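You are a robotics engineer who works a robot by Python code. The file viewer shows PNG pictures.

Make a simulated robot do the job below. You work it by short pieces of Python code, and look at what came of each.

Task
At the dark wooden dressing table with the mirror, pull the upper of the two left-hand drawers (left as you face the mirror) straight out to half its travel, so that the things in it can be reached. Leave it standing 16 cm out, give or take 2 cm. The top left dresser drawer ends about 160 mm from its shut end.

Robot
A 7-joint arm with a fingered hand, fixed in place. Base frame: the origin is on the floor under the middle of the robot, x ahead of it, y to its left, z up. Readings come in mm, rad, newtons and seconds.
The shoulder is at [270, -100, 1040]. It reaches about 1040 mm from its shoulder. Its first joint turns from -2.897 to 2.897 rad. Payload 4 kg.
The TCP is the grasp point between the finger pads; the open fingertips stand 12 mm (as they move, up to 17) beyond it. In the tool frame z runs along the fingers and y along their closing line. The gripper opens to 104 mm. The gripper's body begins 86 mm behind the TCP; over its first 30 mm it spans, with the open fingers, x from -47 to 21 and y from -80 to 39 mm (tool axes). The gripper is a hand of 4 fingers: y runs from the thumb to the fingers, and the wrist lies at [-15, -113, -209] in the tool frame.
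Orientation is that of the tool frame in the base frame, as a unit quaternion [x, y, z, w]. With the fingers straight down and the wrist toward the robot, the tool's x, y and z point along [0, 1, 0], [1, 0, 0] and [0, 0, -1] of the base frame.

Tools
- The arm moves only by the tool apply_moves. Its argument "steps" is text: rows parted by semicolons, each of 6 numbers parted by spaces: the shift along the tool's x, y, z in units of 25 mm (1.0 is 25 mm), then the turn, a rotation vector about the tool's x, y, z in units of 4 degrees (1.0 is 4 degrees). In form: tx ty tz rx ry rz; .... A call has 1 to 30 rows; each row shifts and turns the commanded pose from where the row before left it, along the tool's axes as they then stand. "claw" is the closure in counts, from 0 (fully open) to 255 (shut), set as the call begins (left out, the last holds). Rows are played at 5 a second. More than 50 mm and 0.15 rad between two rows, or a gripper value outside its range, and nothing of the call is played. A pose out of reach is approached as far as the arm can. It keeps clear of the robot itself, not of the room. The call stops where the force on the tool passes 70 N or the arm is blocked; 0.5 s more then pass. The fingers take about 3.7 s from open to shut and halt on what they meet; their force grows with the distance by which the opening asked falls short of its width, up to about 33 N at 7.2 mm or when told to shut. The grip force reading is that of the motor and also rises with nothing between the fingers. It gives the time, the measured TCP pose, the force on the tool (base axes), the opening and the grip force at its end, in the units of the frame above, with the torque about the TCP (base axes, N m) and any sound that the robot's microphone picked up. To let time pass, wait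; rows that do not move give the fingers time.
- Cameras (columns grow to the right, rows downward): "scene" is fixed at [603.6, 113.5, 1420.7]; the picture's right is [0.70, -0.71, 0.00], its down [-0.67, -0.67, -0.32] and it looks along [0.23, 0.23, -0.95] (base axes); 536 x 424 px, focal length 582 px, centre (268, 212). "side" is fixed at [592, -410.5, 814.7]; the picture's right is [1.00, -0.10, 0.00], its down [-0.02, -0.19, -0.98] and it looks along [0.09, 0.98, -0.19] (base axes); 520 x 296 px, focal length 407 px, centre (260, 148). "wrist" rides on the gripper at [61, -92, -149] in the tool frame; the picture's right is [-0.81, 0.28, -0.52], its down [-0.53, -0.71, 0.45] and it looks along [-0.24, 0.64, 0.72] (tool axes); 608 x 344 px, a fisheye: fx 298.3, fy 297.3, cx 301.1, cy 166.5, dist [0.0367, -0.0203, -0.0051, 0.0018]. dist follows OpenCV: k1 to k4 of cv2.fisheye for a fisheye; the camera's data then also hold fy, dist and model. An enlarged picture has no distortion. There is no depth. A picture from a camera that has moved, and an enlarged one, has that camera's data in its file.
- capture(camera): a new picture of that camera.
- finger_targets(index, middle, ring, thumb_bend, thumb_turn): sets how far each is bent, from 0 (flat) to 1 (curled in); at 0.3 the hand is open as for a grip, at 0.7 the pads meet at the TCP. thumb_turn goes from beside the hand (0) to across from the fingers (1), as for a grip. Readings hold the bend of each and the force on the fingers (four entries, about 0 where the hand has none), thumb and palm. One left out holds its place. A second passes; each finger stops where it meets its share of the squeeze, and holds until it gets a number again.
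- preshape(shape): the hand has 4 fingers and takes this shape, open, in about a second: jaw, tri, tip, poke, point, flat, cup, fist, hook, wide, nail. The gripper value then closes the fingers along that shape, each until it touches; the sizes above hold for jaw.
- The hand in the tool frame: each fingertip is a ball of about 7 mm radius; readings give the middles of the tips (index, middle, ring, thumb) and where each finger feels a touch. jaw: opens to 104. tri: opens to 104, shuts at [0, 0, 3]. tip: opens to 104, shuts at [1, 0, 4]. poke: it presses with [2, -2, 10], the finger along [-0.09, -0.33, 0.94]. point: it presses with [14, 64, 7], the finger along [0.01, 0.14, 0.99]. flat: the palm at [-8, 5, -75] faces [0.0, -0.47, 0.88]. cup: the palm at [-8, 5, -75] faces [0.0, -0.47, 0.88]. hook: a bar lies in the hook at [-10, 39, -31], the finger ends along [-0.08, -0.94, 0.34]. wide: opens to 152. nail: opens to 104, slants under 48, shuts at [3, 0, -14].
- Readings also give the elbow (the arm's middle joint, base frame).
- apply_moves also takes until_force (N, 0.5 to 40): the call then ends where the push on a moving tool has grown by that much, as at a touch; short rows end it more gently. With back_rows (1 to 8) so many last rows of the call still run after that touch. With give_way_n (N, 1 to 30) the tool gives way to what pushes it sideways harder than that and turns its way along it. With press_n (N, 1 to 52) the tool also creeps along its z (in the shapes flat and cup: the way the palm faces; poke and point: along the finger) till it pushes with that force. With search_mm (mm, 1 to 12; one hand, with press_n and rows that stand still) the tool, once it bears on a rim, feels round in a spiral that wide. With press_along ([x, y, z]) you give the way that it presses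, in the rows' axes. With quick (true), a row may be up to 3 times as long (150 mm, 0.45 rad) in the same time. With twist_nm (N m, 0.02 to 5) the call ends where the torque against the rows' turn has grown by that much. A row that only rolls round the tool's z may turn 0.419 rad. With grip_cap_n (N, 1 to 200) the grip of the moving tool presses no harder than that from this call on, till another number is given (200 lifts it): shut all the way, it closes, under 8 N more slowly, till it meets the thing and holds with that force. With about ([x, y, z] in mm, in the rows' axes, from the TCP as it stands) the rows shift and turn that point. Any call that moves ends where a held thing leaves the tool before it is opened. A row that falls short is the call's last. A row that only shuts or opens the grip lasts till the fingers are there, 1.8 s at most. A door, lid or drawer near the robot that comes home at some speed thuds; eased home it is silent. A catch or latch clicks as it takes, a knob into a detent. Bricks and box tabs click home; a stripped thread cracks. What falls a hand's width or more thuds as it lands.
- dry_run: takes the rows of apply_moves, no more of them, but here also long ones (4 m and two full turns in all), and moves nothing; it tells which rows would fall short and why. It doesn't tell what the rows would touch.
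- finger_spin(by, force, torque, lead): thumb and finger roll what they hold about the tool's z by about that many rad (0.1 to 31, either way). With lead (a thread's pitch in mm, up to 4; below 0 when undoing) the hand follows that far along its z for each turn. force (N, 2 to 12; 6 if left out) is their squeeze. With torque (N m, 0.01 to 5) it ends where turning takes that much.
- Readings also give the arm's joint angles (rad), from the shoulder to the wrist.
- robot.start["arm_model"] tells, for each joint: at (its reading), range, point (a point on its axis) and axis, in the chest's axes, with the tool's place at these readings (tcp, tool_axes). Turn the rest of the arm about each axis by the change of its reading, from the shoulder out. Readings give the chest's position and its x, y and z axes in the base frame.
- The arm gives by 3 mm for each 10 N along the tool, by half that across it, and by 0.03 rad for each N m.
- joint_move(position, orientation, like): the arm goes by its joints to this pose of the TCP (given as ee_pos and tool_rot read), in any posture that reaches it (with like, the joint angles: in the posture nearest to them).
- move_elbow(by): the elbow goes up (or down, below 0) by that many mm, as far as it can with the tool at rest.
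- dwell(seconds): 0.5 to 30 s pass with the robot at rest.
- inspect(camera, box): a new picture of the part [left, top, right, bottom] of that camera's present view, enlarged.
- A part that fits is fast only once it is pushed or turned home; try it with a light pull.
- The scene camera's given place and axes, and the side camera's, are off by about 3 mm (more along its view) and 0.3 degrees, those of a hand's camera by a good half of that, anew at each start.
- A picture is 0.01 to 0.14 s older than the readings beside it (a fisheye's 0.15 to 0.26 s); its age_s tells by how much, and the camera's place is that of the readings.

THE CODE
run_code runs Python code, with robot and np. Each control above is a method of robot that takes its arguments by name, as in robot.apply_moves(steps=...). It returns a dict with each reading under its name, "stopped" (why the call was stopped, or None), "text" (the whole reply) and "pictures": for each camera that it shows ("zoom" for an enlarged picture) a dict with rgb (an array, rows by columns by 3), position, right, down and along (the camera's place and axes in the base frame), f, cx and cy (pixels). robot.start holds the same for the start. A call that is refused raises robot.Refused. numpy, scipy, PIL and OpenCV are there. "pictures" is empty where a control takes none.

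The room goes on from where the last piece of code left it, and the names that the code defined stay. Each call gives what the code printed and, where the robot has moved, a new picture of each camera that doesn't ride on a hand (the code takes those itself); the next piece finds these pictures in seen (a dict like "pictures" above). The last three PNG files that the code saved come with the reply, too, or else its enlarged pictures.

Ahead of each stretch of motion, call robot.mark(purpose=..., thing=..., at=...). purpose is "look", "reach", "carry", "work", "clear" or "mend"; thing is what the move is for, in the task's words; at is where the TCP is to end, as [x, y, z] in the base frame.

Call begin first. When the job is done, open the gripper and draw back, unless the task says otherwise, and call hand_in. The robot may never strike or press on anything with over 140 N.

Request:
begin()

```text
The code runs in /workdir/runs/start0.
t: 0.0
ee_pos: [420.4, 351.4, 741.2]
tool_rot: [0.707, 0.707, 0.0, 0.0]
force: [0.5, -0.1, 0.2]
torque: [0.02, 0.01, 0.06]
gripper_width: 103.7
gripper_force: 0.1
shape: jaw
bend: [0.3, 0.3, 0.3, 0.3, 0.97]
finger forces: [0.0, 0.0, 0.0, 0.0, 0.0, 0.0]
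fingertips: [[6.2, 58.1, 2.8], [-10.3, 59.4, 3.6], [-27.8, 59.2, 0.1], [0.7, -59.4, 1.5]]
joint angles: [-2.128, 0.993, -0.778, 2.171, -0.084, 0.178, 1.705]
elbow: [98.5, 230.9, 1246.3]
chest position: [271.5, 0.5, 1038.6]
chest axes: [[1.0, 0.0, -0.0011], [0.0, 1.0, -0.0006], [0.0011, 0.0006, 1.0]]
at 0 s; pictures: scene, side
```

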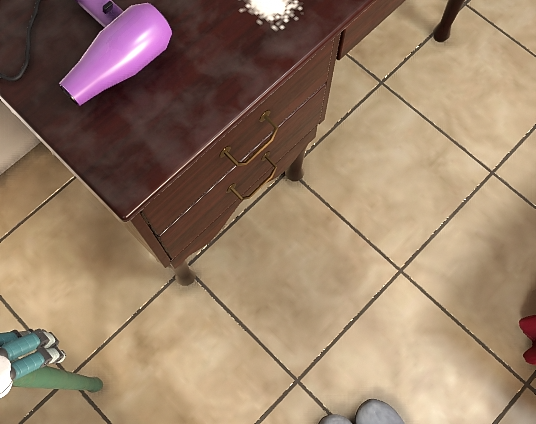

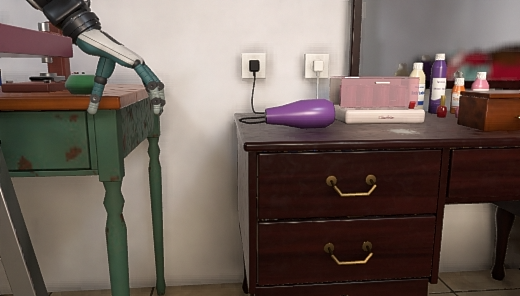

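```python
from PIL import Image
print(robot.start.keys())
print(robot.start['arm_model'])
for k,p in robot.start['pictures'].items():
    print(k,{a:b for a,b in p.items() if a!='rgb'})
z1=robot.inspect(camera='scene',box=[200,95,300,205])
z2=robot.inspect(camera='side',box=[310,160,392,210])
w=robot.capture(camera='wrist')
for n,z in [('z1',z1),('z2',z2)]:
    p=z['pictures']['zoom']; print({a:b for a,b in p.items() if a!='rgb'},p['rgb'].shape)
    Image.fromarray(p['rgb']).save(n+'.png')
p=w['pictures']['wrist'];print({a:b for a,b in p.items() if a!='rgb'})
Image.fromarray(p['rgb']).save('w.png')
```

```text
dict_keys(['stopped', 'text', 't', 'ee_pos', 'tool_rot', 'force', 'torque', 'gripper_width', 'gripper_force', 'shape', 'bend', 'finger forces', 'fingertips', 'joint angles', 'elbow', 'chest position', 'chest axes', 'pictures', 'arm_model'])
{'at': [-2.12721, 0.99379, -0.77754, 2.17067, -0.0843, 0.17872, 1.70519], 'range': [[-2.86234, 2.86234], [-1.46608, 2.05949], [-2.56563, 2.56563], [0.03491, 2.56563], [-2.86234, 2.86234], [-2.00713, 2.00713], [-3.00197, 3.00197]], 'point': [[-1.0, -100.6, -143.1], [-1.2, -100.7, 0.9], [-57.6, -10.2, 70.3], [-173.5, 229.0, 208.3], [-110.3, 289.7, 116.6], [36.2, 334.9, -88.0], [78.3, 335.0, -143.9]], 'axis': [[0.0011, 0.0006, -1.0], [-0.8491, -0.5282, -0.0013], [-0.4433, 0.7113, 0.5454], [-0.8066, -0.0511, -0.5889], [0.5731, 0.177, -0.8002], [-0.7915, -0.1336, -0.5964], [0.6017, 0.0009, -0.7987]], 'slides': [False, False, False, False, False, False, False], 'tcp': [149.6, 350.1, -297.2], 'tool_axes': [[-0.0003, 1.0, 0.0009], [1.0, 0.0003, -0.0001], [-0.0001, 0.0009, -1.0]]}
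scene {'position': array([ 603.6,  113.5, 1420.7]), 'right': array([ 0.7026, -0.7116,  0.    ]), 'down': array([-0.6736, -0.665 , -0.3224]), 'along': array([ 0.2294,  0.2265, -0.9466]), 'f': 582.5, 'cx': 268.0, 'cy': 212.0, 'age_s': 0.113}
wrist {'position': array([329.8, 414.7, 888.2]), 'right': array([ 0.2756, -0.8107,  0.5166]), 'down': array([-0.7146, -0.5323, -0.4539]), 'along': array([ 0.6429, -0.2441, -0.726 ]), 'f': 298.3, 'cx': 301.1, 'cy': 166.5, 'fy': 297.3, 'dist': array([ 0.0367, -0.0203, -0.0051,  0.0018]), 'model': 'fisheye', 'age_s': 0.162}
side {'position': array([ 592. , -410.5,  814.7]), 'right': array([ 0.9953, -0.0966,  0.    ]), 'down': array([-0.0186, -0.1919, -0.9812]), 'along': array([ 0.0948,  0.9767, -0.1928]), 'f': 406.6, 'cx': 260.0, 'cy': 148.0, 'age_s': 0.059}
{'position': array([ 603.6,  113.5, 1420.7]), 'right': array([ 0.7026, -0.7116,  0.    ]), 'down': array([-0.6736, -0.665 , -0.3224]), 'along': array([ 0.2294,  0.2265, -0.9466]), 'f': 2245.1, 'cx': 337.4, 'cy': 451.0, 'age_s': 0.113} (424, 536, 3)
{'position': array([ 592. , -410.5,  814.7]), 'right': array([ 0.9953, -0.0966,  0.    ]), 'down': array([-0.0186, -0.1919, -0.9812]), 'along': array([ 0.0948,  0.9767, -0.1928]), 'f': 2407.2, 'cx': -278.7, 'cy': -71.0, 'age_s': 0.059} (296, 520, 3)
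{'position': array([329.8, 414.7, 888.2]), 'right': array([ 0.2756, -0.8107,  0.5166]), 'down': array([-0.7146, -0.5323, -0.4539]), 'along': array([ 0.6429, -0.2441, -0.726 ]), 'f': 298.3, 'cx': 301.1, 'cy': 166.5, 'fy': 297.3, 'dist': array([ 0.0367, -0.0203, -0.0051,  0.0018]), 'model': 'fisheye', 'age_s': 0.162}
at 0 s; pictures: z1.png, z2.png, w.png
```

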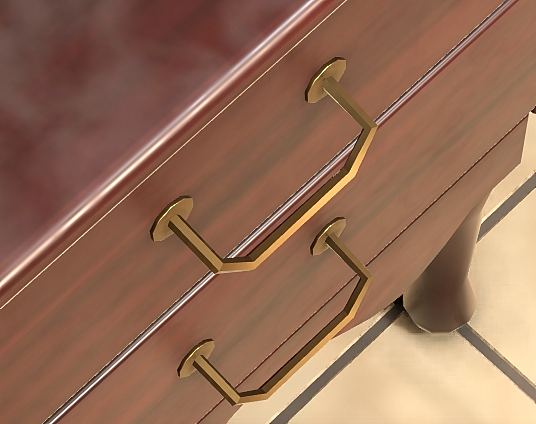

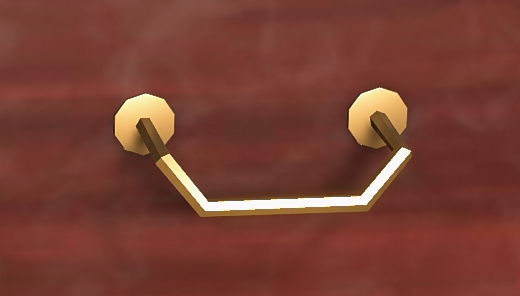

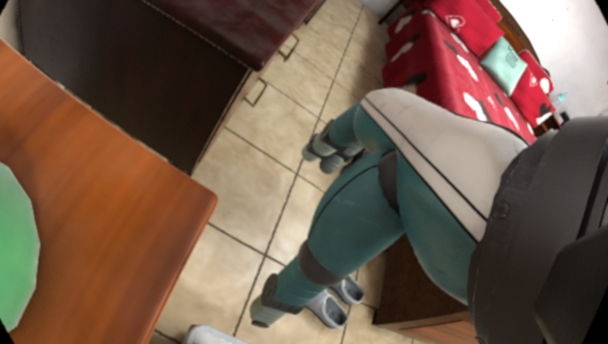

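```python
def ray(p,u,v):
    d=p['right']*(u-p['cx'])/p['f']+p['down']*(v-p['cy'])/p['f']+p['along']
    return np.array(p['position']),d/np.linalg.norm(d)
def tri(*rs):
    A=np.zeros((3,3));b=np.zeros(3)
    for o,d in rs:
        M=np.eye(3)-np.outer(d,d);A+=M;b+=M@o
    x=np.linalg.solve(A,b)
    return x,[float(np.linalg.norm(np.cross(x-o,d))) for o,d in rs]
def proj(p,X):
    d=np.array(X)-p['position'];z=d@p['along']
    return np.array([p['cx']+p['f']*(d@p['right'])/z,p['cy']+p['f']*(d@p['down'])/z])
Z1=z1['pictures']['zoom'];Z2=z2['pictures']['zoom']
pts={'Lbase':((173,220),(144,123)),'Lpost':((221,267),(163,160)),'Llow':((251,265),(205,209)),'Rlow':((350,174),(365,203)),'Rpost':((372,126),(405,152)),'Rbase':((327,82),(377,117))}
np.set_printoptions(precision=1,suppress=True)
for k,(a,b) in pts.items():
    print(k,*tri(ray(Z1,*a),ray(Z2,*b)))
z3=robot.inspect(camera='scene',box=[100,0,380,300])
z4=robot.inspect(camera='side',box=[225,130,475,296])
z5=robot.inspect(camera='side',box=[0,0,280,200])
for n,z in [('z3',z3),('z4',z4),('z5',z5)]:
    p=z['pictures']['zoom'];
    Image.fromarray(p['rgb']).resize((p['rgb'].shape[1]*2,p['rgb'].shape[0]*2),Image.LANCZOS).save(n+'.png')
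```

```text
Lbase [833.  436.4 570.9] [0.5859960195438472, 0.5859960195437934]
Lpost [833.4 409.4 564.7] [1.0797559462680595, 1.0797559462684088]
Llow [848.5 407.3 546.3] [0.5145031897711928, 0.5145031897711553]
Rlow [908.2 407.1 546.8] [0.3798502384922279, 0.37985023849228733]
Rpost [923.9 410.2 564.9] [0.8334304113358287, 0.8334304113352856]
Rbase [922.9 436.1 571. ] [0.9897359867005671, 0.9897359867005431]
at 0 s; pictures: z3.png, z4.png, z5.png
```

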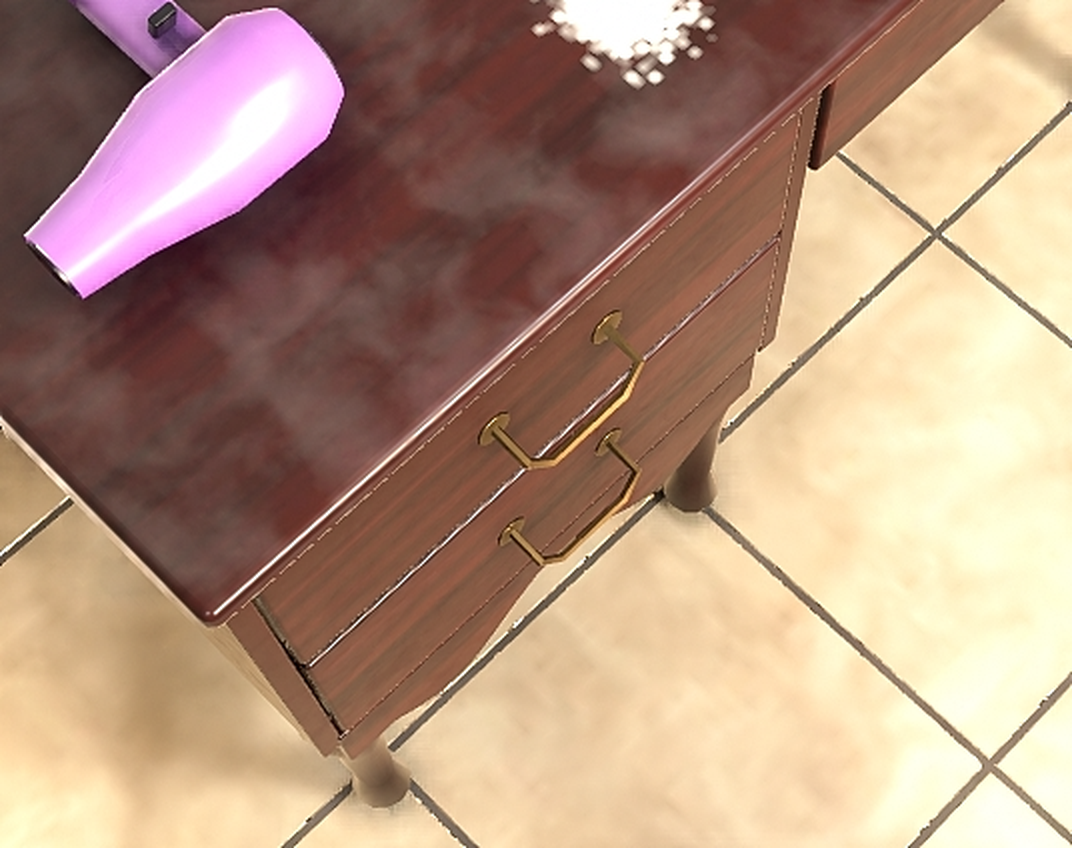

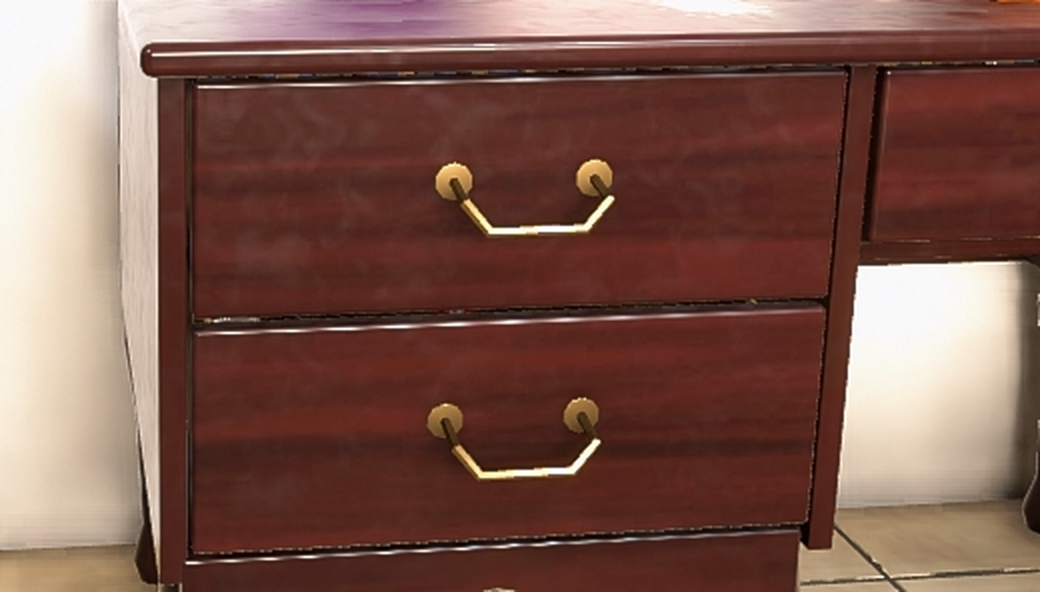

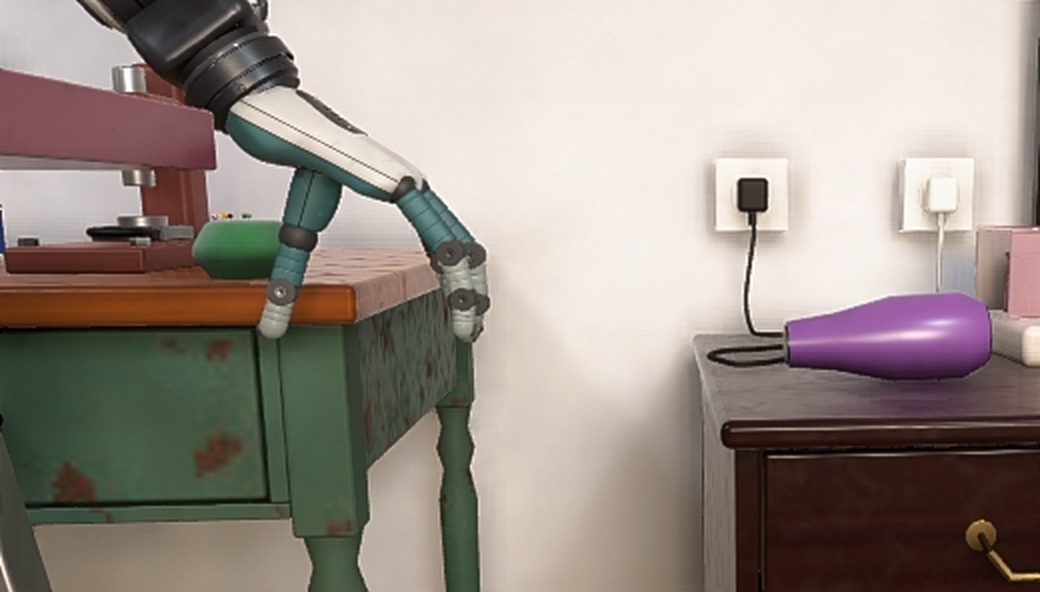

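```python
from scipy.spatial.transform import Rotation as Rot, Slerp
Z3=z3['pictures']['zoom'];Z4=z4['pictures']['zoom'];Z5=z5['pictures']['zoom']
for k,(a,b) in {'topcorner':((210,616),(147,52)),'dr1 BL':((305,664),(194,317)),'dr1 BR':((779,233),(827,297)),'dr2 BL':((343,735),(194,551)),'dr1TR':((801,112),(847,71)),'low Llow':((546,561),(481,476)),'low Rlow':((627,498),(574,470))}.items():
    print(k,*tri(ray(Z3,a[0]/2,a[1]/2),ray(Z4,b[0]/2,b[1]/2)))
def Rtool(pitch):
    a=np.radians(pitch)
    z=np.array([0,np.cos(a),-np.sin(a)]);y=np.array([0,np.sin(a),np.cos(a)]);x=np.cross(y,z)
    return Rot.from_matrix(np.c_[x,y,z])
def rows(poses,p0,R0):
    out=[]
    for p,R in poses:
        t=R0.inv().apply(np.array(p)-p0)/25; r=np.degrees((R0.inv()*R).as_rotvec())/4
        out.append(' '.join('%.4f'%v for v in np.r_[t,r])); p0=np.array(p);R0=R
    return '; '.join(out)
P0=np.array(robot.start['ee_pos']);R0=Rot.from_quat(robot.start['tool_rot'])
bar=np.array([878.4,407.2,546.5])
for pitch in (40,50,60,70):
    R=Rtool(pitch)
    tcp=bar-R.apply([-8,0,0])
    pre=tcp-R.apply([0,0,60])
    print(pitch,robot.dry_run(steps=rows([(pre,R),(tcp,R),(tcp+[0,-160,0],R)],P0,R0))['text'])
R=Rot.from_matrix(np.c_[[1,0,0],[0,0,-1],[0,1,0]])
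tcp=bar-R.apply([-8,0,0]);pre=tcp-R.apply([0,0,60])
print('under',robot.dry_run(steps=rows([(pre,R),(tcp,R),(tcp+[0,-160,0],R)],P0,R0))['text'])
```

```text
topcorner [643.2 431.2 656.5] [0.3498494227200326, 0.349849422719963]
dr1 BL [671.8 438.9 487.2] [0.44097194446577453, 0.44097194446589255]
dr1 BR [1083.1  438.   486. ] [0.3589299152858501, 0.35892991528594087]
dr2 BL [669.7 437.8 329.3] [1.4216272184743575, 1.4216272184743644]
dr1TR [1074.5  428.8  636.4] [2.695655379900761, 2.6956553799007517]
low Llow [845.5 412.5 385. ] [4.247605304711054, 4.247605304710841]
low Rlow [908.8 405.4 390.2] [1.498540723428873, 1.4985407234288586]
40 would fall short: row 1, 2, 3 (row 1: the arm would meet the robot's body; short by 394.0 mm and 1.431 rad; another posture of the arm reaches the last pose)
fingertips at the last pose, as now bent (base frame): [[864.0, 286.0, 589.0], [881.0, 288.0, 589.0], [898.0, 284.0, 591.0], [870.0, 210.0, 500.0]]
50 would fall short: row 1, 2, 3 (row 1: the arm would meet the robot's body; short by 317.0 mm and 1.117 rad; another posture of the arm reaches the last pose)
fingertips at the last pose, as now bent (base frame): [[864.0, 293.0, 581.0], [881.0, 294.0, 581.0], [898.0, 292.0, 584.0], [870.0, 203.0, 507.0]]
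60 would fall short: row 1, 2, 3 (row 1: the arm would meet the robot's body; short by 297.0 mm and 1.03 rad; another posture of the arm reaches the last pose)
fingertips at the last pose, as now bent (base frame): [[864.0, 298.0, 573.0], [881.0, 300.0, 572.0], [898.0, 298.0, 576.0], [870.0, 196.0, 515.0]]
70 would fall short: row 1, 2, 3 (row 1: the arm would meet the robot's body; short by 290.0 mm and 0.977 rad; another posture of the arm reaches the last pose)
fingertips at the last pose, as now bent (base frame): [[864.0, 302.0, 563.0], [881.0, 303.0, 563.0], [898.0, 302.0, 566.0], [870.0, 192.0, 524.0]]
under would fall short: row 1, 2, 3 (row 1: the arm would meet the robot's body; short by 371.0 mm and 1.536 rad; another posture of the arm reaches the last pose)
fingertips at the last pose, as now bent (base frame): [[892.0, 250.0, 488.0], [875.0, 251.0, 487.0], [858.0, 247.0, 487.0], [886.0, 249.0, 605.0]]
at 0 s; pictures: scene, side
```

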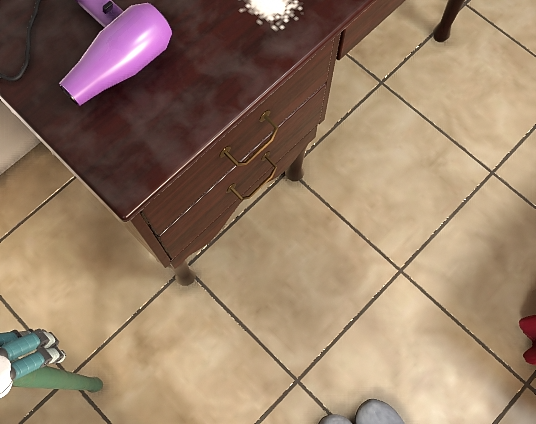

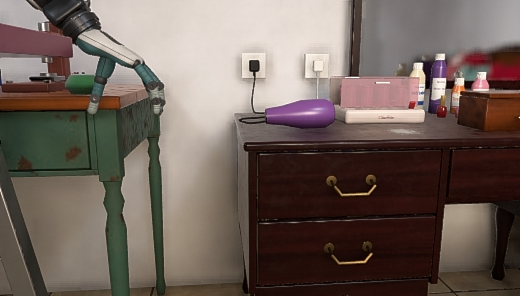

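```python
M=robot.start['arm_model']
CP=np.array(robot.start['chest position']);CA=np.array(robot.start['chest axes']).T
q0=np.array(M['at']);RG=np.array(M['range']);PT=np.array(M['point']);AX=np.array(M['axis']);AX/=np.linalg.norm(AX,axis=1)[:,None]
def fk(q):
    R=np.eye(3);t=np.zeros(3);pts=[]
    for i in range(7):
        pts.append(CP+CA@(R@PT[i]+t))
        Ri=Rot.from_rotvec(AX[i]*(q[i]-q0[i])).as_matrix()
        t=t+R@(PT[i]-Ri@PT[i]);R=R@Ri
    return CP+CA@(R@np.array(M['tcp'])+t),Rot.from_matrix(CA@R@np.array(M['tool_axes']).T),np.array(pts)
from scipy.optimize import least_squares
def ik(p,R,qi,w=0.5):
    def f(q):
        a,b,_=fk(q);return np.r_[a-p,300*(b*R.inv()).as_rotvec(),w*(q-qi)]
    s=least_squares(f,np.clip(qi,RG[:,0]+1e-3,RG[:,1]-1e-3),bounds=(RG[:,0],RG[:,1]))
    return s.x,np.linalg.norm(s.fun[:6])
np.set_printoptions(precision=2,suppress=True,linewidth=160)
print(fk(q0)[0],fk(q0)[2])
R=Rtool(60);tcp=bar-R.apply([-8,0,0]);pre=tcp-R.apply([0,0,60])
sl=Slerp([0,1],Rot.concatenate([R0,R]))
poses=[(P0+(pre-P0)*s,sl(s)) for s in np.linspace(0,1,16)[1:]]
print(robot.dry_run(steps=rows(poses,P0,R0))['text'])
q=q0
for p,Rr in poses+[(tcp,R),(tcp+[0,-160,0],R)]:
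    q,e=ik(p,Rr,q);print(p,q,round(e,2),fk(q)[2][3],fk(q)[2][5])
```

```text
[420.77 350.42 741.03] [[ 270.34 -100.19  895.56]
 [ 270.3  -100.2  1039.56]
 [ 213.98   -9.66 1108.97]
 [  98.23  229.62 1246.95]
 [ 161.33  290.27 1155.15]
 [ 307.6   335.35  950.36]
 [ 349.64  335.41  894.41]]
would fall short: row 6, 7, 8, 9, 10, 11, 12, 13, 14, 15 (row 6: the arm would meet the robot's body; short by 13.0 mm and 0.052 rad; another posture of the arm reaches the last pose)
fingertips at the last pose, as now bent (base frame): [[864.0, 428.0, 625.0], [881.0, 430.0, 624.0], [898.0, 428.0, 628.0], [870.0, 326.0, 567.0]]
[450.4  353.12 731.68] [-2.09  1.04 -0.8   2.2  -0.12  0.01  1.67] 0.0 [ 105.35  244.01 1228.55] [333.72 320.71 937.09]
[480.4  354.84 722.17] [-2.05  1.1  -0.83  2.21 -0.16 -0.16  1.62] 0.0 [ 115.82  259.95 1206.39] [362.36 304.86 923.23]
[510.4  356.56 712.65] [-2.    1.17 -0.86  2.22 -0.18 -0.34  1.58] 0.0 [ 130.29  276.5  1180.62] [392.92 289.11 908.88]
[540.4  358.28 703.14] [-1.94  1.24 -0.88  2.22 -0.2  -0.51  1.53] 0.0 [ 149.79  292.45 1152.31] [425.39 273.65 894.09]
[570.4  360.   693.62] [-1.88  1.32 -0.9   2.2  -0.22 -0.68  1.48] 0.0 [ 174.71  306.43 1122.78] [459.74 258.68 878.94]
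[600.4  361.72 684.1 ] [-1.8   1.39 -0.93  2.17 -0.23 -0.84  1.43] 0.0 [ 204.59  317.19 1093.29] [495.92 244.41 863.48]
[630.4  363.44 674.59] [-1.72  1.46 -0.95  2.11 -0.23 -0.99  1.38] 0.0 [ 238.36  323.79 1064.73] [533.85 231.03 847.79]
[660.4  365.16 665.07] [-1.64  1.52 -0.97  2.05 -0.24 -1.12  1.33] 0.0 [ 274.71  325.71 1037.61] [573.44 218.71 831.95]
[690.4  366.88 655.56] [-1.55  1.58 -0.99  1.96 -0.26 -1.23  1.29] 0.0 [ 312.5   322.76 1012.16] [614.58 207.63 816.01]
[720.4  368.6  646.04] [-1.46  1.64 -1.02  1.86 -0.27 -1.33  1.24] 0.0 [350.87 314.93 988.48] [657.13 197.94 800.07]
[750.4  370.32 636.53] [-1.37  1.7  -1.05  1.74 -0.28 -1.41  1.2 ] 0.0 [389.39 302.2  966.61] [700.95 189.77 784.2 ]
[780.4  372.04 627.01] [-1.27  1.75 -1.09  1.6  -0.29 -1.47  1.16] 0.0 [427.98 284.4  946.51] [745.86 183.24 768.48]
[810.4  373.76 617.49] [-1.16  1.8  -1.12  1.43 -0.31 -1.52  1.13] 0.0 [466.89 260.88 928.15] [791.7  178.44 752.97]
[840.4  375.48 607.98] [-1.04  1.84 -1.16  1.23 -0.33 -1.54  1.1 ] 0.0 [506.78 230.05 911.3 ] [838.27 175.47 737.76]
[870.4  377.2  598.46] [-0.9   1.88 -1.21  0.98 -0.35 -1.52  1.08] 0.0 [549.1  187.73 895.31] [885.38 174.36 722.9 ]
[870.4 407.2 546.5] [-0.81  1.97 -1.2   0.7  -0.34 -1.34  1.08] 0.0 [563.23 153.13 862.21] [885.38 204.36 670.94]
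[870.4 247.2 546.5] [-0.77  1.98 -1.21  1.06 -0.34 -1.71  0.95] 0.0 [571.09 140.56 857.89] [885.38  44.36 670.94]
at 0 s; pictures: scene, side
```

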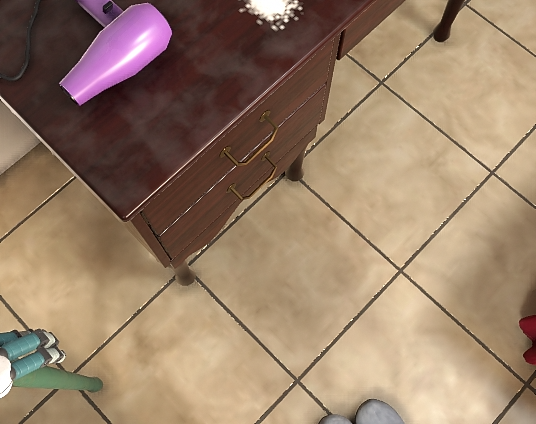

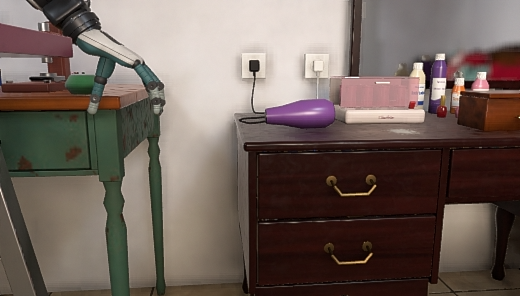

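```python
def path(keys,n=8):
    out=[];p0,Ra=P0,R0
    for p,Rb in keys:
        sl=Slerp([0,1],Rot.concatenate([Ra,Rb]))
        out+=[(p0+(np.array(p)-p0)*s,sl(s)) for s in np.linspace(0,1,n+1)[1:]]
        p0,Ra=np.array(p,float),Rb
    return out
def dr(name,keys,n=8):
    print(name,'->',robot.dry_run(steps=rows(path(keys,n),P0,R0))['text'].split('\n')[0])
R=Rtool(60)
dr('turn only',[(P0,R)])
dr('shift only',[(pre,R0)])
dr('shift level',[([870,350,741],R0)])
dr('shift level turn',[([870,350,741],R),(pre,R),(tcp,R)])
dr('shift up turn',[([800,300,850],R),(pre,R),(tcp,R)])
dr('shift then turn',[([800,250,741],R0),(pre,R),(tcp,R)])
dr('shift then turn2',[([800,100,741],R0),(pre,R),(tcp,R)])
Ru=Rot.from_matrix(np.c_[[1,0,0],[0,0,-1],[0,1,0]])
tu=bar-Ru.apply([-8,0,0]);pu=tu-Ru.apply([0,0,60])
dr('under level',[([870,300,741],Ru),(pu,Ru),(tu,Ru)])
dr('under shift then turn',[([800,250,741],R0),(pu,Ru),(tu,Ru)])
```

```text
turn only -> would fall short: row 3, 4, 5, 6, 7, 8 (row 3: the arm would meet the robot's body; short by 1.0 mm and 0.192 rad; no clear posture reaches the last pose from here; it does with the tool turned by [-0.192, 0.157, 0.087] rad about the base axes)
shift only -> would fall short: row 4, 5, 6, 7, 8 (row 4: the arm would meet the robot's body; short by 37.0 mm and 0.0 rad; another posture of the arm reaches the last pose)
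shift level -> would fall short: row 4, 5, 6, 7, 8 (row 4: the arm would meet the robot's body; short by 27.0 mm and 0.0 rad; another posture of the arm reaches the last pose)
shift level turn -> would fall short: row 4, 5, 6, 7, 8, 9, 10, 11, 12, 13, 14, 15, 16, 17, 18, 19, 20, 21, 22, 23, 24 (row 4: the arm would meet the robot's body; short by 40.0 mm and 0.14 rad; another posture of the arm reaches the last pose)
shift up turn -> would fall short: row 4, 5, 6, 7, 8, 9, 10, 11, 12, 13, 14, 15, 16, 17, 18, 19, 20, 21, 22, 23, 24 (row 4: the arm would meet the robot's body; short by 20.0 mm and 0.087 rad; another posture of the arm reaches the last pose)
shift then turn -> would fall short: row 5, 6, 7, 8, 9, 10, 11, 12, 13, 14, 15, 16, 17, 18, 19, 20, 21, 22, 23, 24 (row 5: the arm would meet the robot's body; short by 36.0 mm and 0.0 rad; another posture of the arm reaches the last pose)
shift then turn2 -> would fall short: row 5, 6, 7, 8, 9, 10, 11, 12, 13, 14, 15, 16, 17, 18, 19, 20, 21, 22, 23, 24 (row 5: the arm would meet the robot's body; short by 57.0 mm and 0.0 rad; another posture of the arm reaches the last pose)
under level -> would fall short: row 3, 4, 5, 6, 7, 8, 9, 10, 11, 12, 13, 14, 15, 16, 17, 18, 19, 20, 21, 22, 23, 24 (row 3: the arm would meet the robot's body; short by 47.0 mm and 0.209 rad; another posture of the arm reaches the last pose)
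under shift then turn -> would fall short: row 5, 6, 7, 8, 9, 10, 11, 12, 13, 14, 15, 16, 17, 18, 19, 20, 21, 22, 23, 24 (row 5: the arm would meet the robot's body; short by 36.0 mm and 0.0 rad; another posture of the arm reaches the last pose)
at 0 s; pictures: scene, side
```

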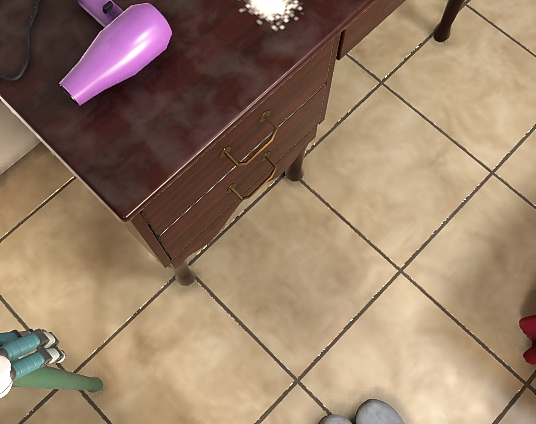

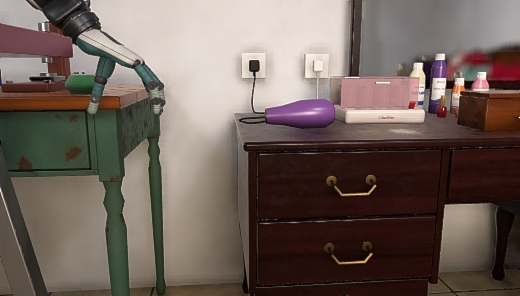

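```python
import re
def probe(name,keys,n=20):
    ps=path(keys,n)
    t=robot.dry_run(steps=rows(ps,P0,R0))['text'].split('\n')[0]
    m=re.search(r'\(row (\d+): (.*)\)',t)
    k=int(m.group(1)) if m else len(ps)
    q=q0
    for p,Rr in ps[:k]: q,e=ik(p,Rr,q)
    print(name,'| row',k,'/',len(ps),m.group(2)[:110] if m else t,'\n    tcp',ps[k-1][0].round(),'q',q,'elbow',fk(q)[2][3].round(),'wrist',fk(q)[2][5].round())
for d in ([400,0,0],[400,0,150],[400,0,300],[400,0,450],[400,-200,0],[400,-400,0],[200,-400,0],[0,-400,0],[400,-300,200],[400,-300,400],[400,150,0],[0,0,-300],[0,300,0],[400,0,-200]):
    probe(str(d),[(P0+d,R0)])
probe('turn only',[(P0,R)])
```

```text
[400, 0, 0] | row 11 / 20 the arm would meet the robot's body; short by 20.0 mm and 0.0 rad; another posture of the arm reaches the last 
    tcp [640. 351. 741.] q [-1.59  1.01 -0.71  1.96 -0.26  0.06  1.49] elbow [ 290.  276. 1239.] wrist [527. 336. 950.]
[400, 0, 150] | row 10 / 20 the arm would meet the robot's body; short by 11.0 mm and 0.0 rad; another posture of the arm reaches the last 
    tcp [620. 351. 816.] q [-1.66  0.84 -0.76  2.01 -0.27  0.17  1.43] elbow [ 268.  236. 1301.] wrist [ 507.  336. 1025.]
[400, 0, 300] | row 10 / 20 the arm would meet the robot's body; short by 6.0 mm and 0.0 rad; another posture of the arm reaches the last  
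    tcp [620. 351. 891.] q [-1.7   0.69 -0.81  2.   -0.28  0.31  1.35] elbow [ 263.  191. 1350.] wrist [ 507.  336. 1100.]
[400, 0, 450] | row 11 / 20 the arm would meet the robot's body; short by 30.0 mm and 0.0 rad; another posture of the arm reaches the last 
    tcp [640. 351. 989.] q [-1.69  0.53 -0.86  1.9  -0.28  0.51  1.21] elbow [ 271.  138. 1393.] wrist [ 527.  336. 1198.]
[400, -200, 0] | row 10 / 20 the arm would meet the robot's body; short by 9.0 mm and 0.0 rad; another posture of the arm reaches the last  
    tcp [620. 251. 741.] q [-1.64  1.   -0.81  2.25 -0.3  -0.2   1.51] elbow [ 273.  273. 1245.] wrist [507. 236. 950.]
[400, -400, 0] | row 9 / 20 the arm would meet the robot's body; short by 18.0 mm and 0.0 rad; another posture of the arm reaches the last 
    tcp [600. 171. 741.] q [-1.66  1.04 -0.88  2.46 -0.31 -0.43  1.51] elbow [ 268.  279. 1233.] wrist [487. 156. 950.]
[200, -400, 0] | row 3 / 20 the arm would meet the robot's body; short by 10.0 mm and 0.0 rad; no clear posture reaches the last pose from 
    tcp [450. 291. 741.] q [-2.09  0.99 -0.81  2.33 -0.11  0.01  1.68] elbow [ 111.  234. 1251.] wrist [337. 276. 950.]
[0, -400, 0] | row 3 / 20 the arm would meet the robot's body; short by 21.0 mm and 0.0 rad; no clear posture reaches the last pose from 
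    tcp [420. 291. 741.] q [-2.17  0.98 -0.8   2.34 -0.08  0.05  1.71] elbow [  86.  220. 1252.] wrist [307. 276. 950.]
[400, -300, 200] | row 10 / 20 the arm would meet the robot's body; short by 25.0 mm and 0.0 rad; another posture of the arm reaches the last 
    tcp [620. 201. 841.] q [-1.69  0.72 -0.96  2.39 -0.41 -0.12  1.4 ] elbow [ 268.  198. 1344.] wrist [ 507.  186. 1050.]
[400, -300, 400] | row 10 / 20 the arm would meet the robot's body; short by 20.0 mm and 0.0 rad; another posture of the arm reaches the last 
    tcp [620. 201. 941.] q [-1.84  0.44 -1.13  2.34 -0.46  0.16  1.28] elbow [ 252.   99. 1416.] wrist [ 507.  186. 1150.]
[400, 150, 0] | row 10 / 20 the arm would meet the robot's body; short by 21.0 mm and 0.0 rad; another posture of the arm reaches the last 
    tcp [620. 426. 741.] q [-1.62  1.05 -0.67  1.77 -0.2   0.24  1.48] elbow [ 278.  284. 1223.] wrist [507. 411. 950.]
[0, 0, -300] | row 20 / 20 the arm would meet the robot's body; short by 10.0 mm and 0.0 rad; another posture of the arm reaches the last 
    tcp [420. 351. 441.] q [-2.04  1.67 -0.58  1.71  0.11  0.05  1.91] elbow [101. 283. 963.] wrist [307. 336. 650.]
[0, 300, 0] | row 20 / 20 the arm would meet the robot's body; short by 7.0 mm and 0.0 rad; another posture of the arm reaches the last  
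    tcp [420. 651. 741.] q [-1.79  1.31 -0.64  0.99 -0.04  0.92  1.62] elbow [ 201.  313. 1116.] wrist [307. 636. 950.]
[400, 0, -200] | row 10 / 20 the arm would meet the robot's body; short by 21.0 mm and 0.0 rad; another posture of the arm reaches the last 
    tcp [620. 351. 641.] q [-1.62  1.24 -0.69  1.9  -0.19 -0.04  1.59] elbow [ 274.  312. 1148.] wrist [507. 336. 850.]
turn only | row 6 / 20 the arm would meet the robot's body; short by 0.0 mm and 0.07 rad; no clear posture reaches the last pose from 
    tcp [420. 351. 741.] q [-2.29  1.16 -0.93  2.37 -0.13 -0.41  1.6 ] elbow [  32.  221. 1186.] wrist [307. 258. 929.]
at 0 s; pictures: scene, side
```

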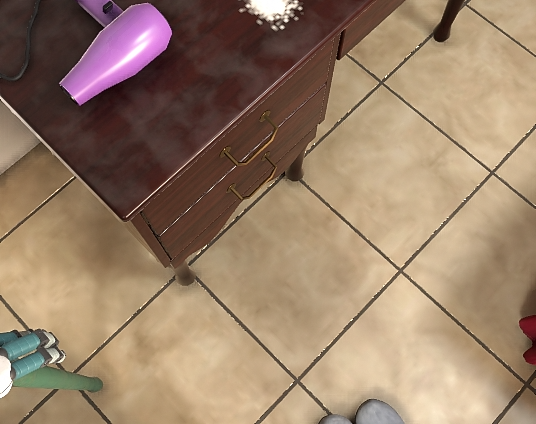

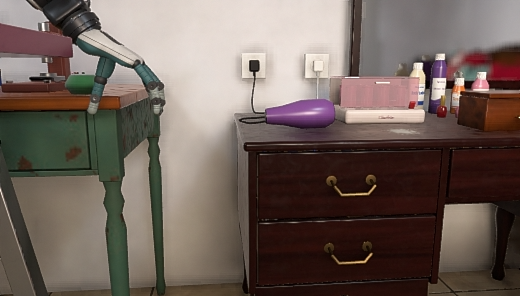

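```python
for k in ([[420,550,800],[820,550,800]],[[420,351,1200],[820,351,1200]],[[420,351,1350],[820,351,1350]],[[420,351,1400],[820,100,1400]],[[420,351,1400],[420,-100,1400]],[[420,351,1300],[420,-100,1300]],[[420,351,1200],[420,-100,1200]],[[420,351,1000],[420,-100,1000]],[[420,351,550],[420,-100,550]],[[420,351,550],[820,351,550]],[[560,351,741],[560,-100,741]],[[250,351,741],[250,-100,741]],[[100,351,741],[100,-100,741]]):
    probe(str(k),[(np.array(a,float),R0) for a in k],15)
```

```text
[[420, 550, 800], [820, 550, 800]] | row 20 / 30 the arm would meet the robot's body; short by 17.0 mm and 0.0 rad; another posture of the arm reaches the last 
    tcp [553. 550. 800.] q [-1.71  1.07 -0.67  1.43 -0.09  0.62  1.45] elbow [ 243.  287. 1216.] wrist [ 440.  535. 1009.]
[[420, 351, 1200], [820, 351, 1200]] | row 8 / 30 the arm would meet the robot's body; short by 31.0 mm and 0.0 rad; another posture of the arm reaches the last 
    tcp [420. 351. 986.] q [-2.4   0.5  -1.14  2.11 -0.29  0.67  1.57] elbow [ 134.   73. 1404.] wrist [ 307.  336. 1195.]
[[420, 351, 1350], [820, 351, 1350]] | row 6 / 30 the arm would meet the robot's body; short by 20.0 mm and 0.0 rad; no clear posture reaches the last pose from 
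    tcp [420. 351. 985.] q [-2.4   0.5  -1.14  2.12 -0.29  0.67  1.57] elbow [ 134.   73. 1404.] wrist [ 307.  336. 1194.]
[[420, 351, 1400], [820, 100, 1400]] | row 6 / 30 the arm would meet the robot's body; short by 40.0 mm and 0.0 rad; another posture of the arm reaches the last 
    tcp [ 420.  351. 1005.] q [-2.43  0.46 -1.17  2.09 -0.31  0.72  1.56] elbow [ 140.   61. 1412.] wrist [ 307.  336. 1214.]
[[420, 351, 1400], [420, -100, 1400]] | row 6 / 30 the arm would meet the robot's body; short by 40.0 mm and 0.0 rad; another posture of the arm reaches the last 
    tcp [ 420.  351. 1005.] q [-2.43  0.46 -1.17  2.09 -0.31  0.72  1.56] elbow [ 140.   61. 1412.] wrist [ 307.  336. 1214.]
[[420, 351, 1300], [420, -100, 1300]] | row 7 / 30 the arm would meet the robot's body; short by 36.0 mm and 0.0 rad; another posture of the arm reaches the last 
    tcp [ 420.  351. 1002.] q [-2.43  0.47 -1.16  2.1  -0.31  0.71  1.56] elbow [ 139.   62. 1411.] wrist [ 307.  336. 1211.]
[[420, 351, 1200], [420, -100, 1200]] | row 8 / 30 the arm would meet the robot's body; short by 31.0 mm and 0.0 rad; another posture of the arm reaches the last 
    tcp [420. 351. 986.] q [-2.4   0.5  -1.14  2.11 -0.29  0.67  1.57] elbow [ 134.   73. 1404.] wrist [ 307.  336. 1195.]
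[[420, 351, 1000], [420, -100, 1000]] | row 13 / 30 the arm would meet the robot's body; short by 7.0 mm and 0.0 rad; no clear posture reaches the last pose from  
    tcp [420. 351. 965.] q [-2.38  0.53 -1.11  2.13 -0.27  0.62  1.58] elbow [ 129.   86. 1395.] wrist [ 307.  336. 1175.]
[[420, 351, 550], [420, -100, 550]] | row 17 / 30 the arm would meet the robot's body; short by 26.0 mm and 0.0 rad; no clear posture reaches the last pose from 
    tcp [420. 291. 550.] q [-2.09  1.44 -0.6   2.1   0.06 -0.12  1.86] elbow [  80.  280. 1062.] wrist [307. 276. 759.]
[[420, 351, 550], [820, 351, 550]] | row 21 / 30 the arm would meet the robot's body; short by 14.0 mm and 0.0 rad; another posture of the arm reaches the last 
    tcp [580. 351. 550.] q [-1.71  1.45 -0.66  1.82 -0.1  -0.07  1.71] elbow [ 237.  324. 1060.] wrist [467. 336. 759.]
[[560, 351, 741], [560, -100, 741]] | row 21 / 30 the arm would meet the robot's body; short by 10.0 mm and 0.0 rad; no clear posture reaches the last pose from 
    tcp [560. 171. 741.] q [-1.76  1.03 -0.86  2.52 -0.22 -0.43  1.5 ] elbow [ 230.  275. 1236.] wrist [447. 156. 950.]
[[250, 351, 741], [250, -100, 741]] | row 17 / 30 the arm would meet the robot's body; short by 24.0 mm and 0.0 rad; no clear posture reaches the last pose from 
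    tcp [250. 291. 741.] q [-2.56  0.96 -0.76  2.28  0.04  0.35  1.93] elbow [ -20.  122. 1258.] wrist [137. 276. 950.]
[[100, 351, 741], [100, -100, 741]] | row 17 / 30 the arm would meet the robot's body; short by 25.0 mm and 0.0 rad; no clear posture reaches the last pose from 
    tcp [100. 291. 741.] q [-2.79  0.98 -0.71  2.07  0.11  0.66  2.11] elbow [ -66.   53. 1251.] wrist [-13. 276. 950.]
at 0 s; pictures: scene, side
```

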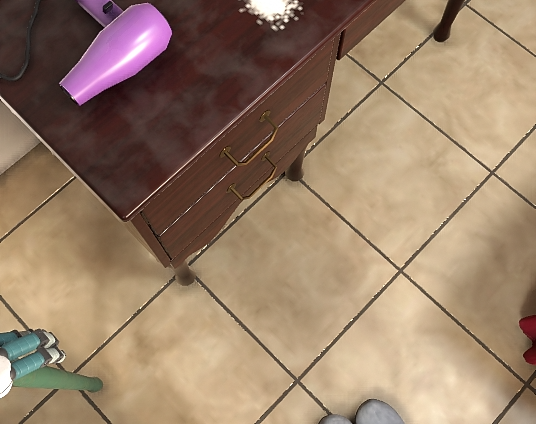

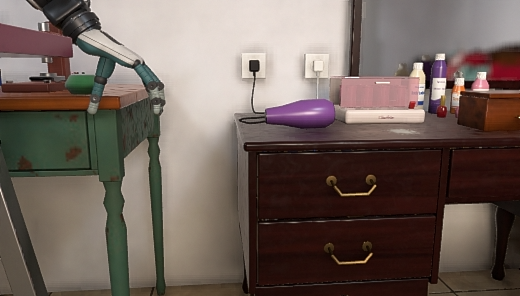

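```python
import time
t=time.time();probe('t',[(P0+[400,0,0],R0)]);print(time.time()-t)
def zs(cam,box,n,s=2):
    p=robot.inspect(camera=cam,box=box)['pictures']['zoom']
    Image.fromarray(p['rgb']).resize((p['rgb'].shape[1]*s,p['rgb'].shape[0]*s),Image.LANCZOS).save(n+'.png');return p
A=zs('side',[0,0,200,296],'a');B=zs('scene',[0,200,280,424],'b');C=zs('wrist',[100,150,500,344],'c')
```

```text
t | row 11 / 20 the arm would meet the robot's body; short by 20.0 mm and 0.0 rad; another posture of the arm reaches the last 
    tcp [640. 351. 741.] q [-1.59  1.01 -0.71  1.96 -0.26  0.06  1.49] elbow [ 290.  276. 1239.] wrist [527. 336. 950.]
0.540764570236206
at 0 s; pictures: scene, side, a.png, b.png, c.png
```

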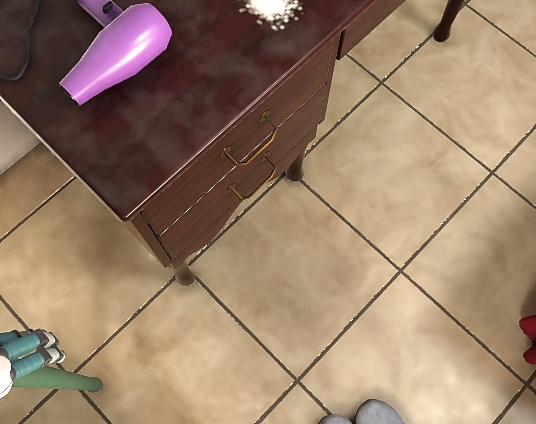

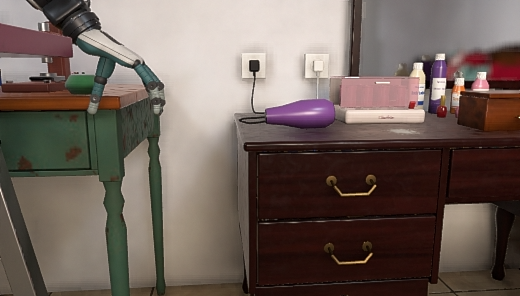

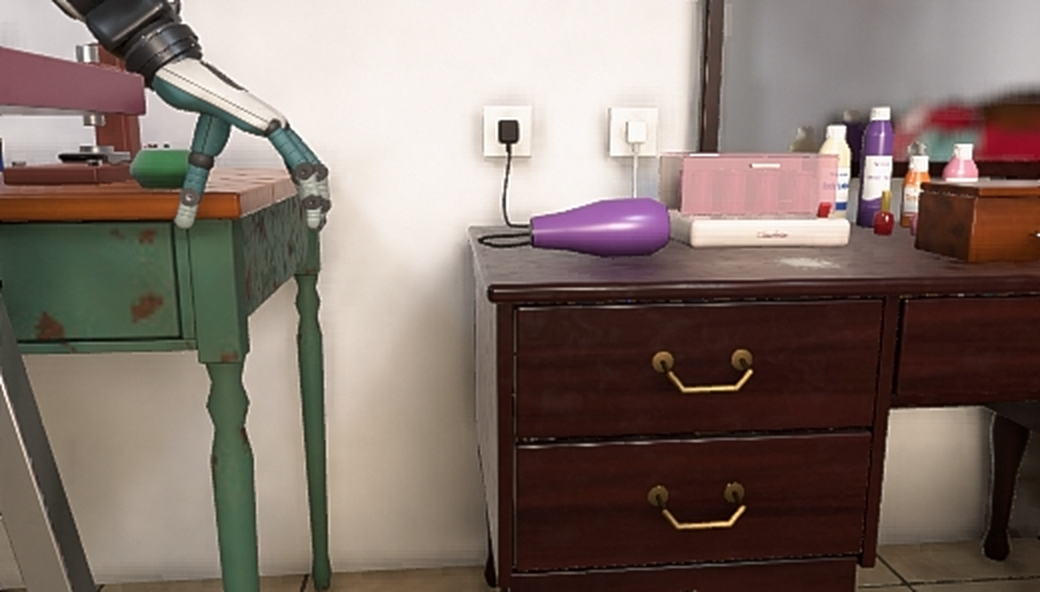

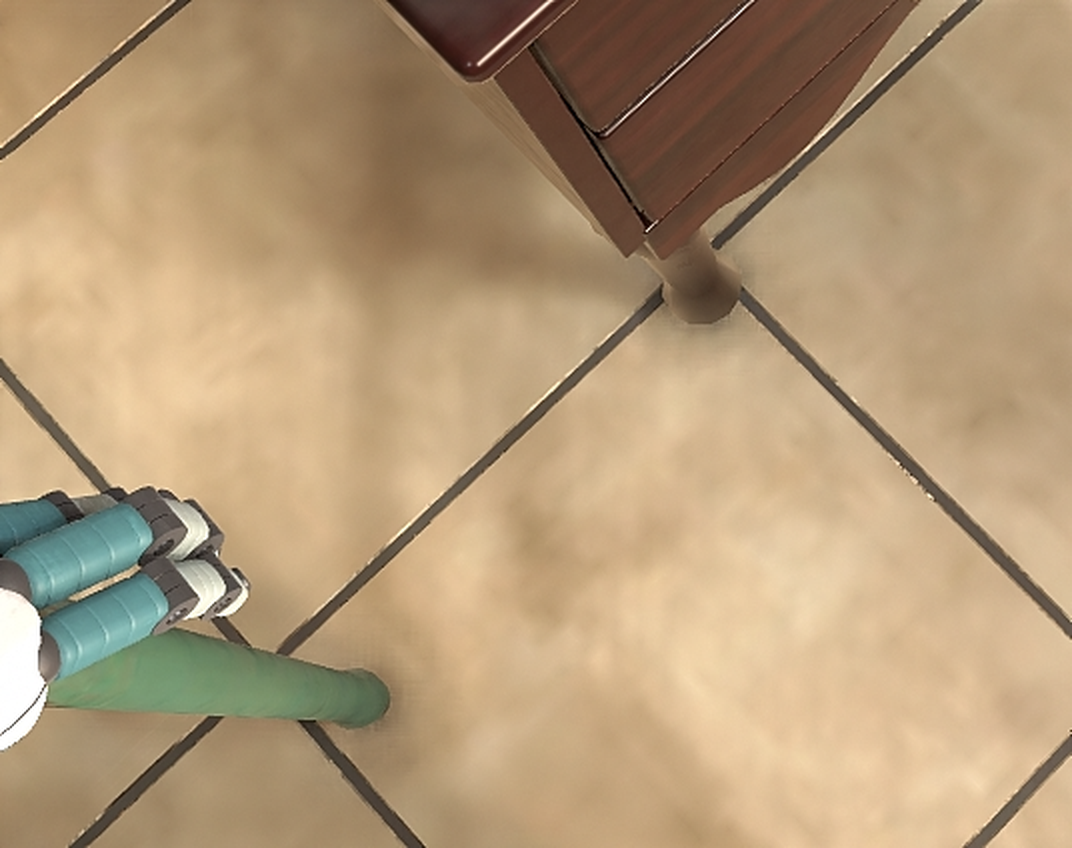

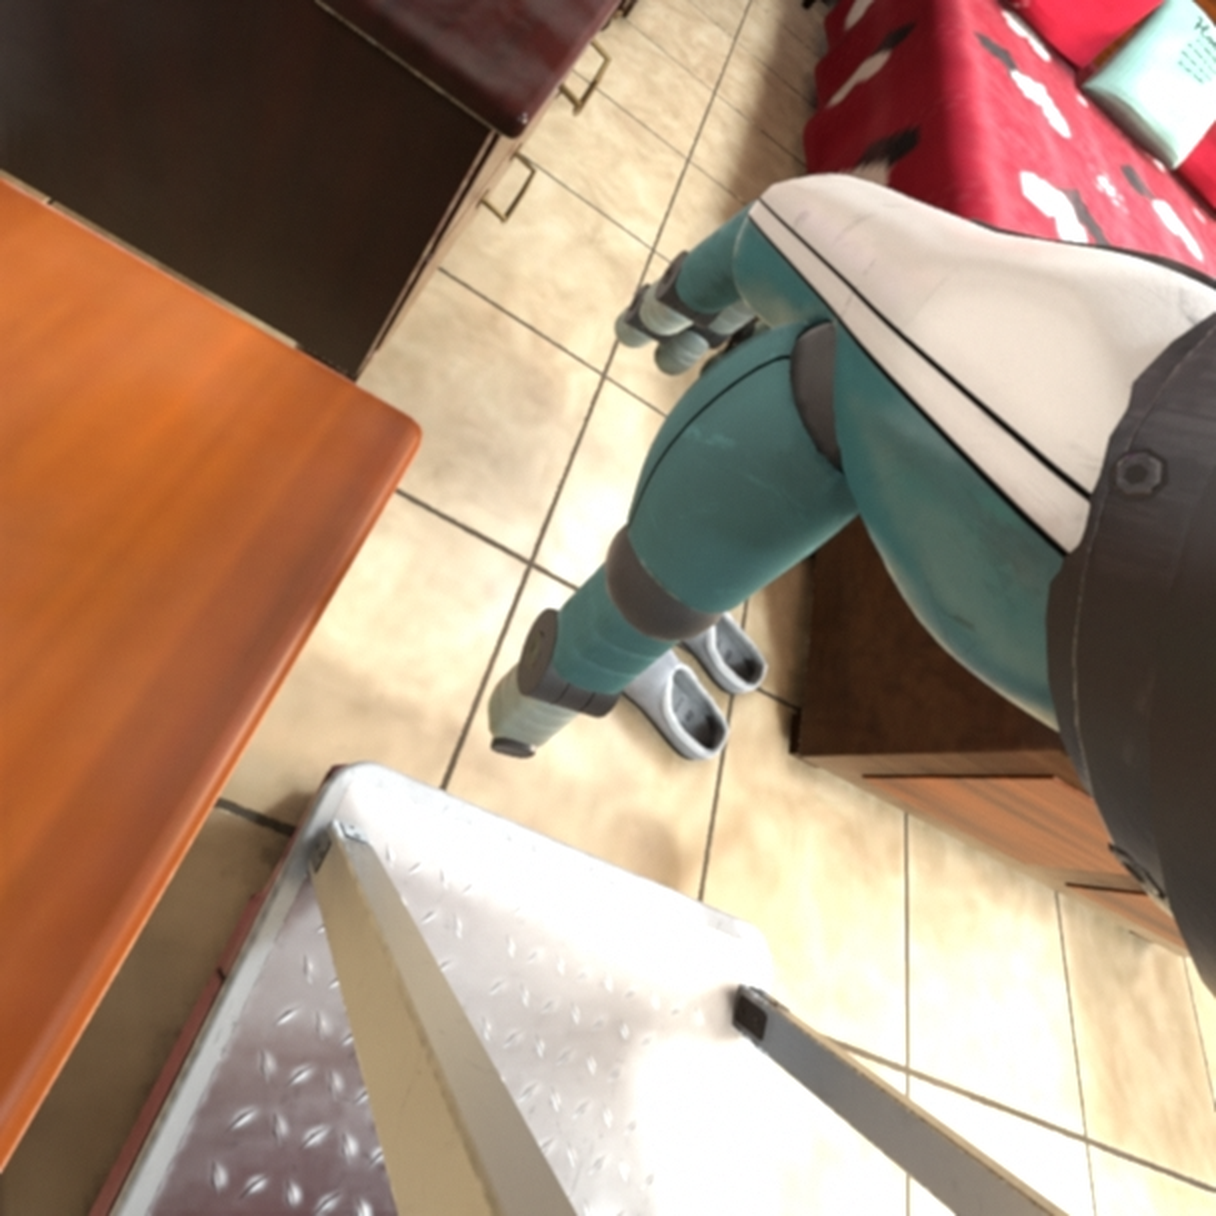

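```python
for n,b in (('a',[300,300,608,344]),('b',[560,0,608,344]),('c',[0,300,608,344])):
    try:
        p=zs('wrist',b,n,1);print({a:v for a,v in p.items() if a!='rgb'})
    except Exception as e: print(e)
```

```text
{'position': array([329.8, 414.7, 888.2]), 'right': array([ 0.28, -0.81,  0.52]), 'down': array([-0.71, -0.53, -0.45]), 'along': array([ 0.64, -0.24, -0.73]), 'f': 283.0, 'cx': 1.0, 'cy': 1.0, 'age_s': 0.162}
{'position': array([329.8, 414.7, 888.2]), 'right': array([ 0.28, -0.81,  0.52]), 'down': array([-0.71, -0.53, -0.45]), 'along': array([ 0.64, -0.24, -0.73]), 'f': 141.7, 'cx': 303.8, 'cy': 303.8, 'age_s': 0.162}
{'position': array([329.8, 414.7, 888.2]), 'right': array([ 0.28, -0.81,  0.52]), 'down': array([-0.71, -0.53, -0.45]), 'along': array([ 0.64, -0.24, -0.73]), 'f': 141.7, 'cx': 303.8, 'cy': 303.8, 'age_s': 0.162}
at 0 s; pictures: a.png, b.png, c.png
```

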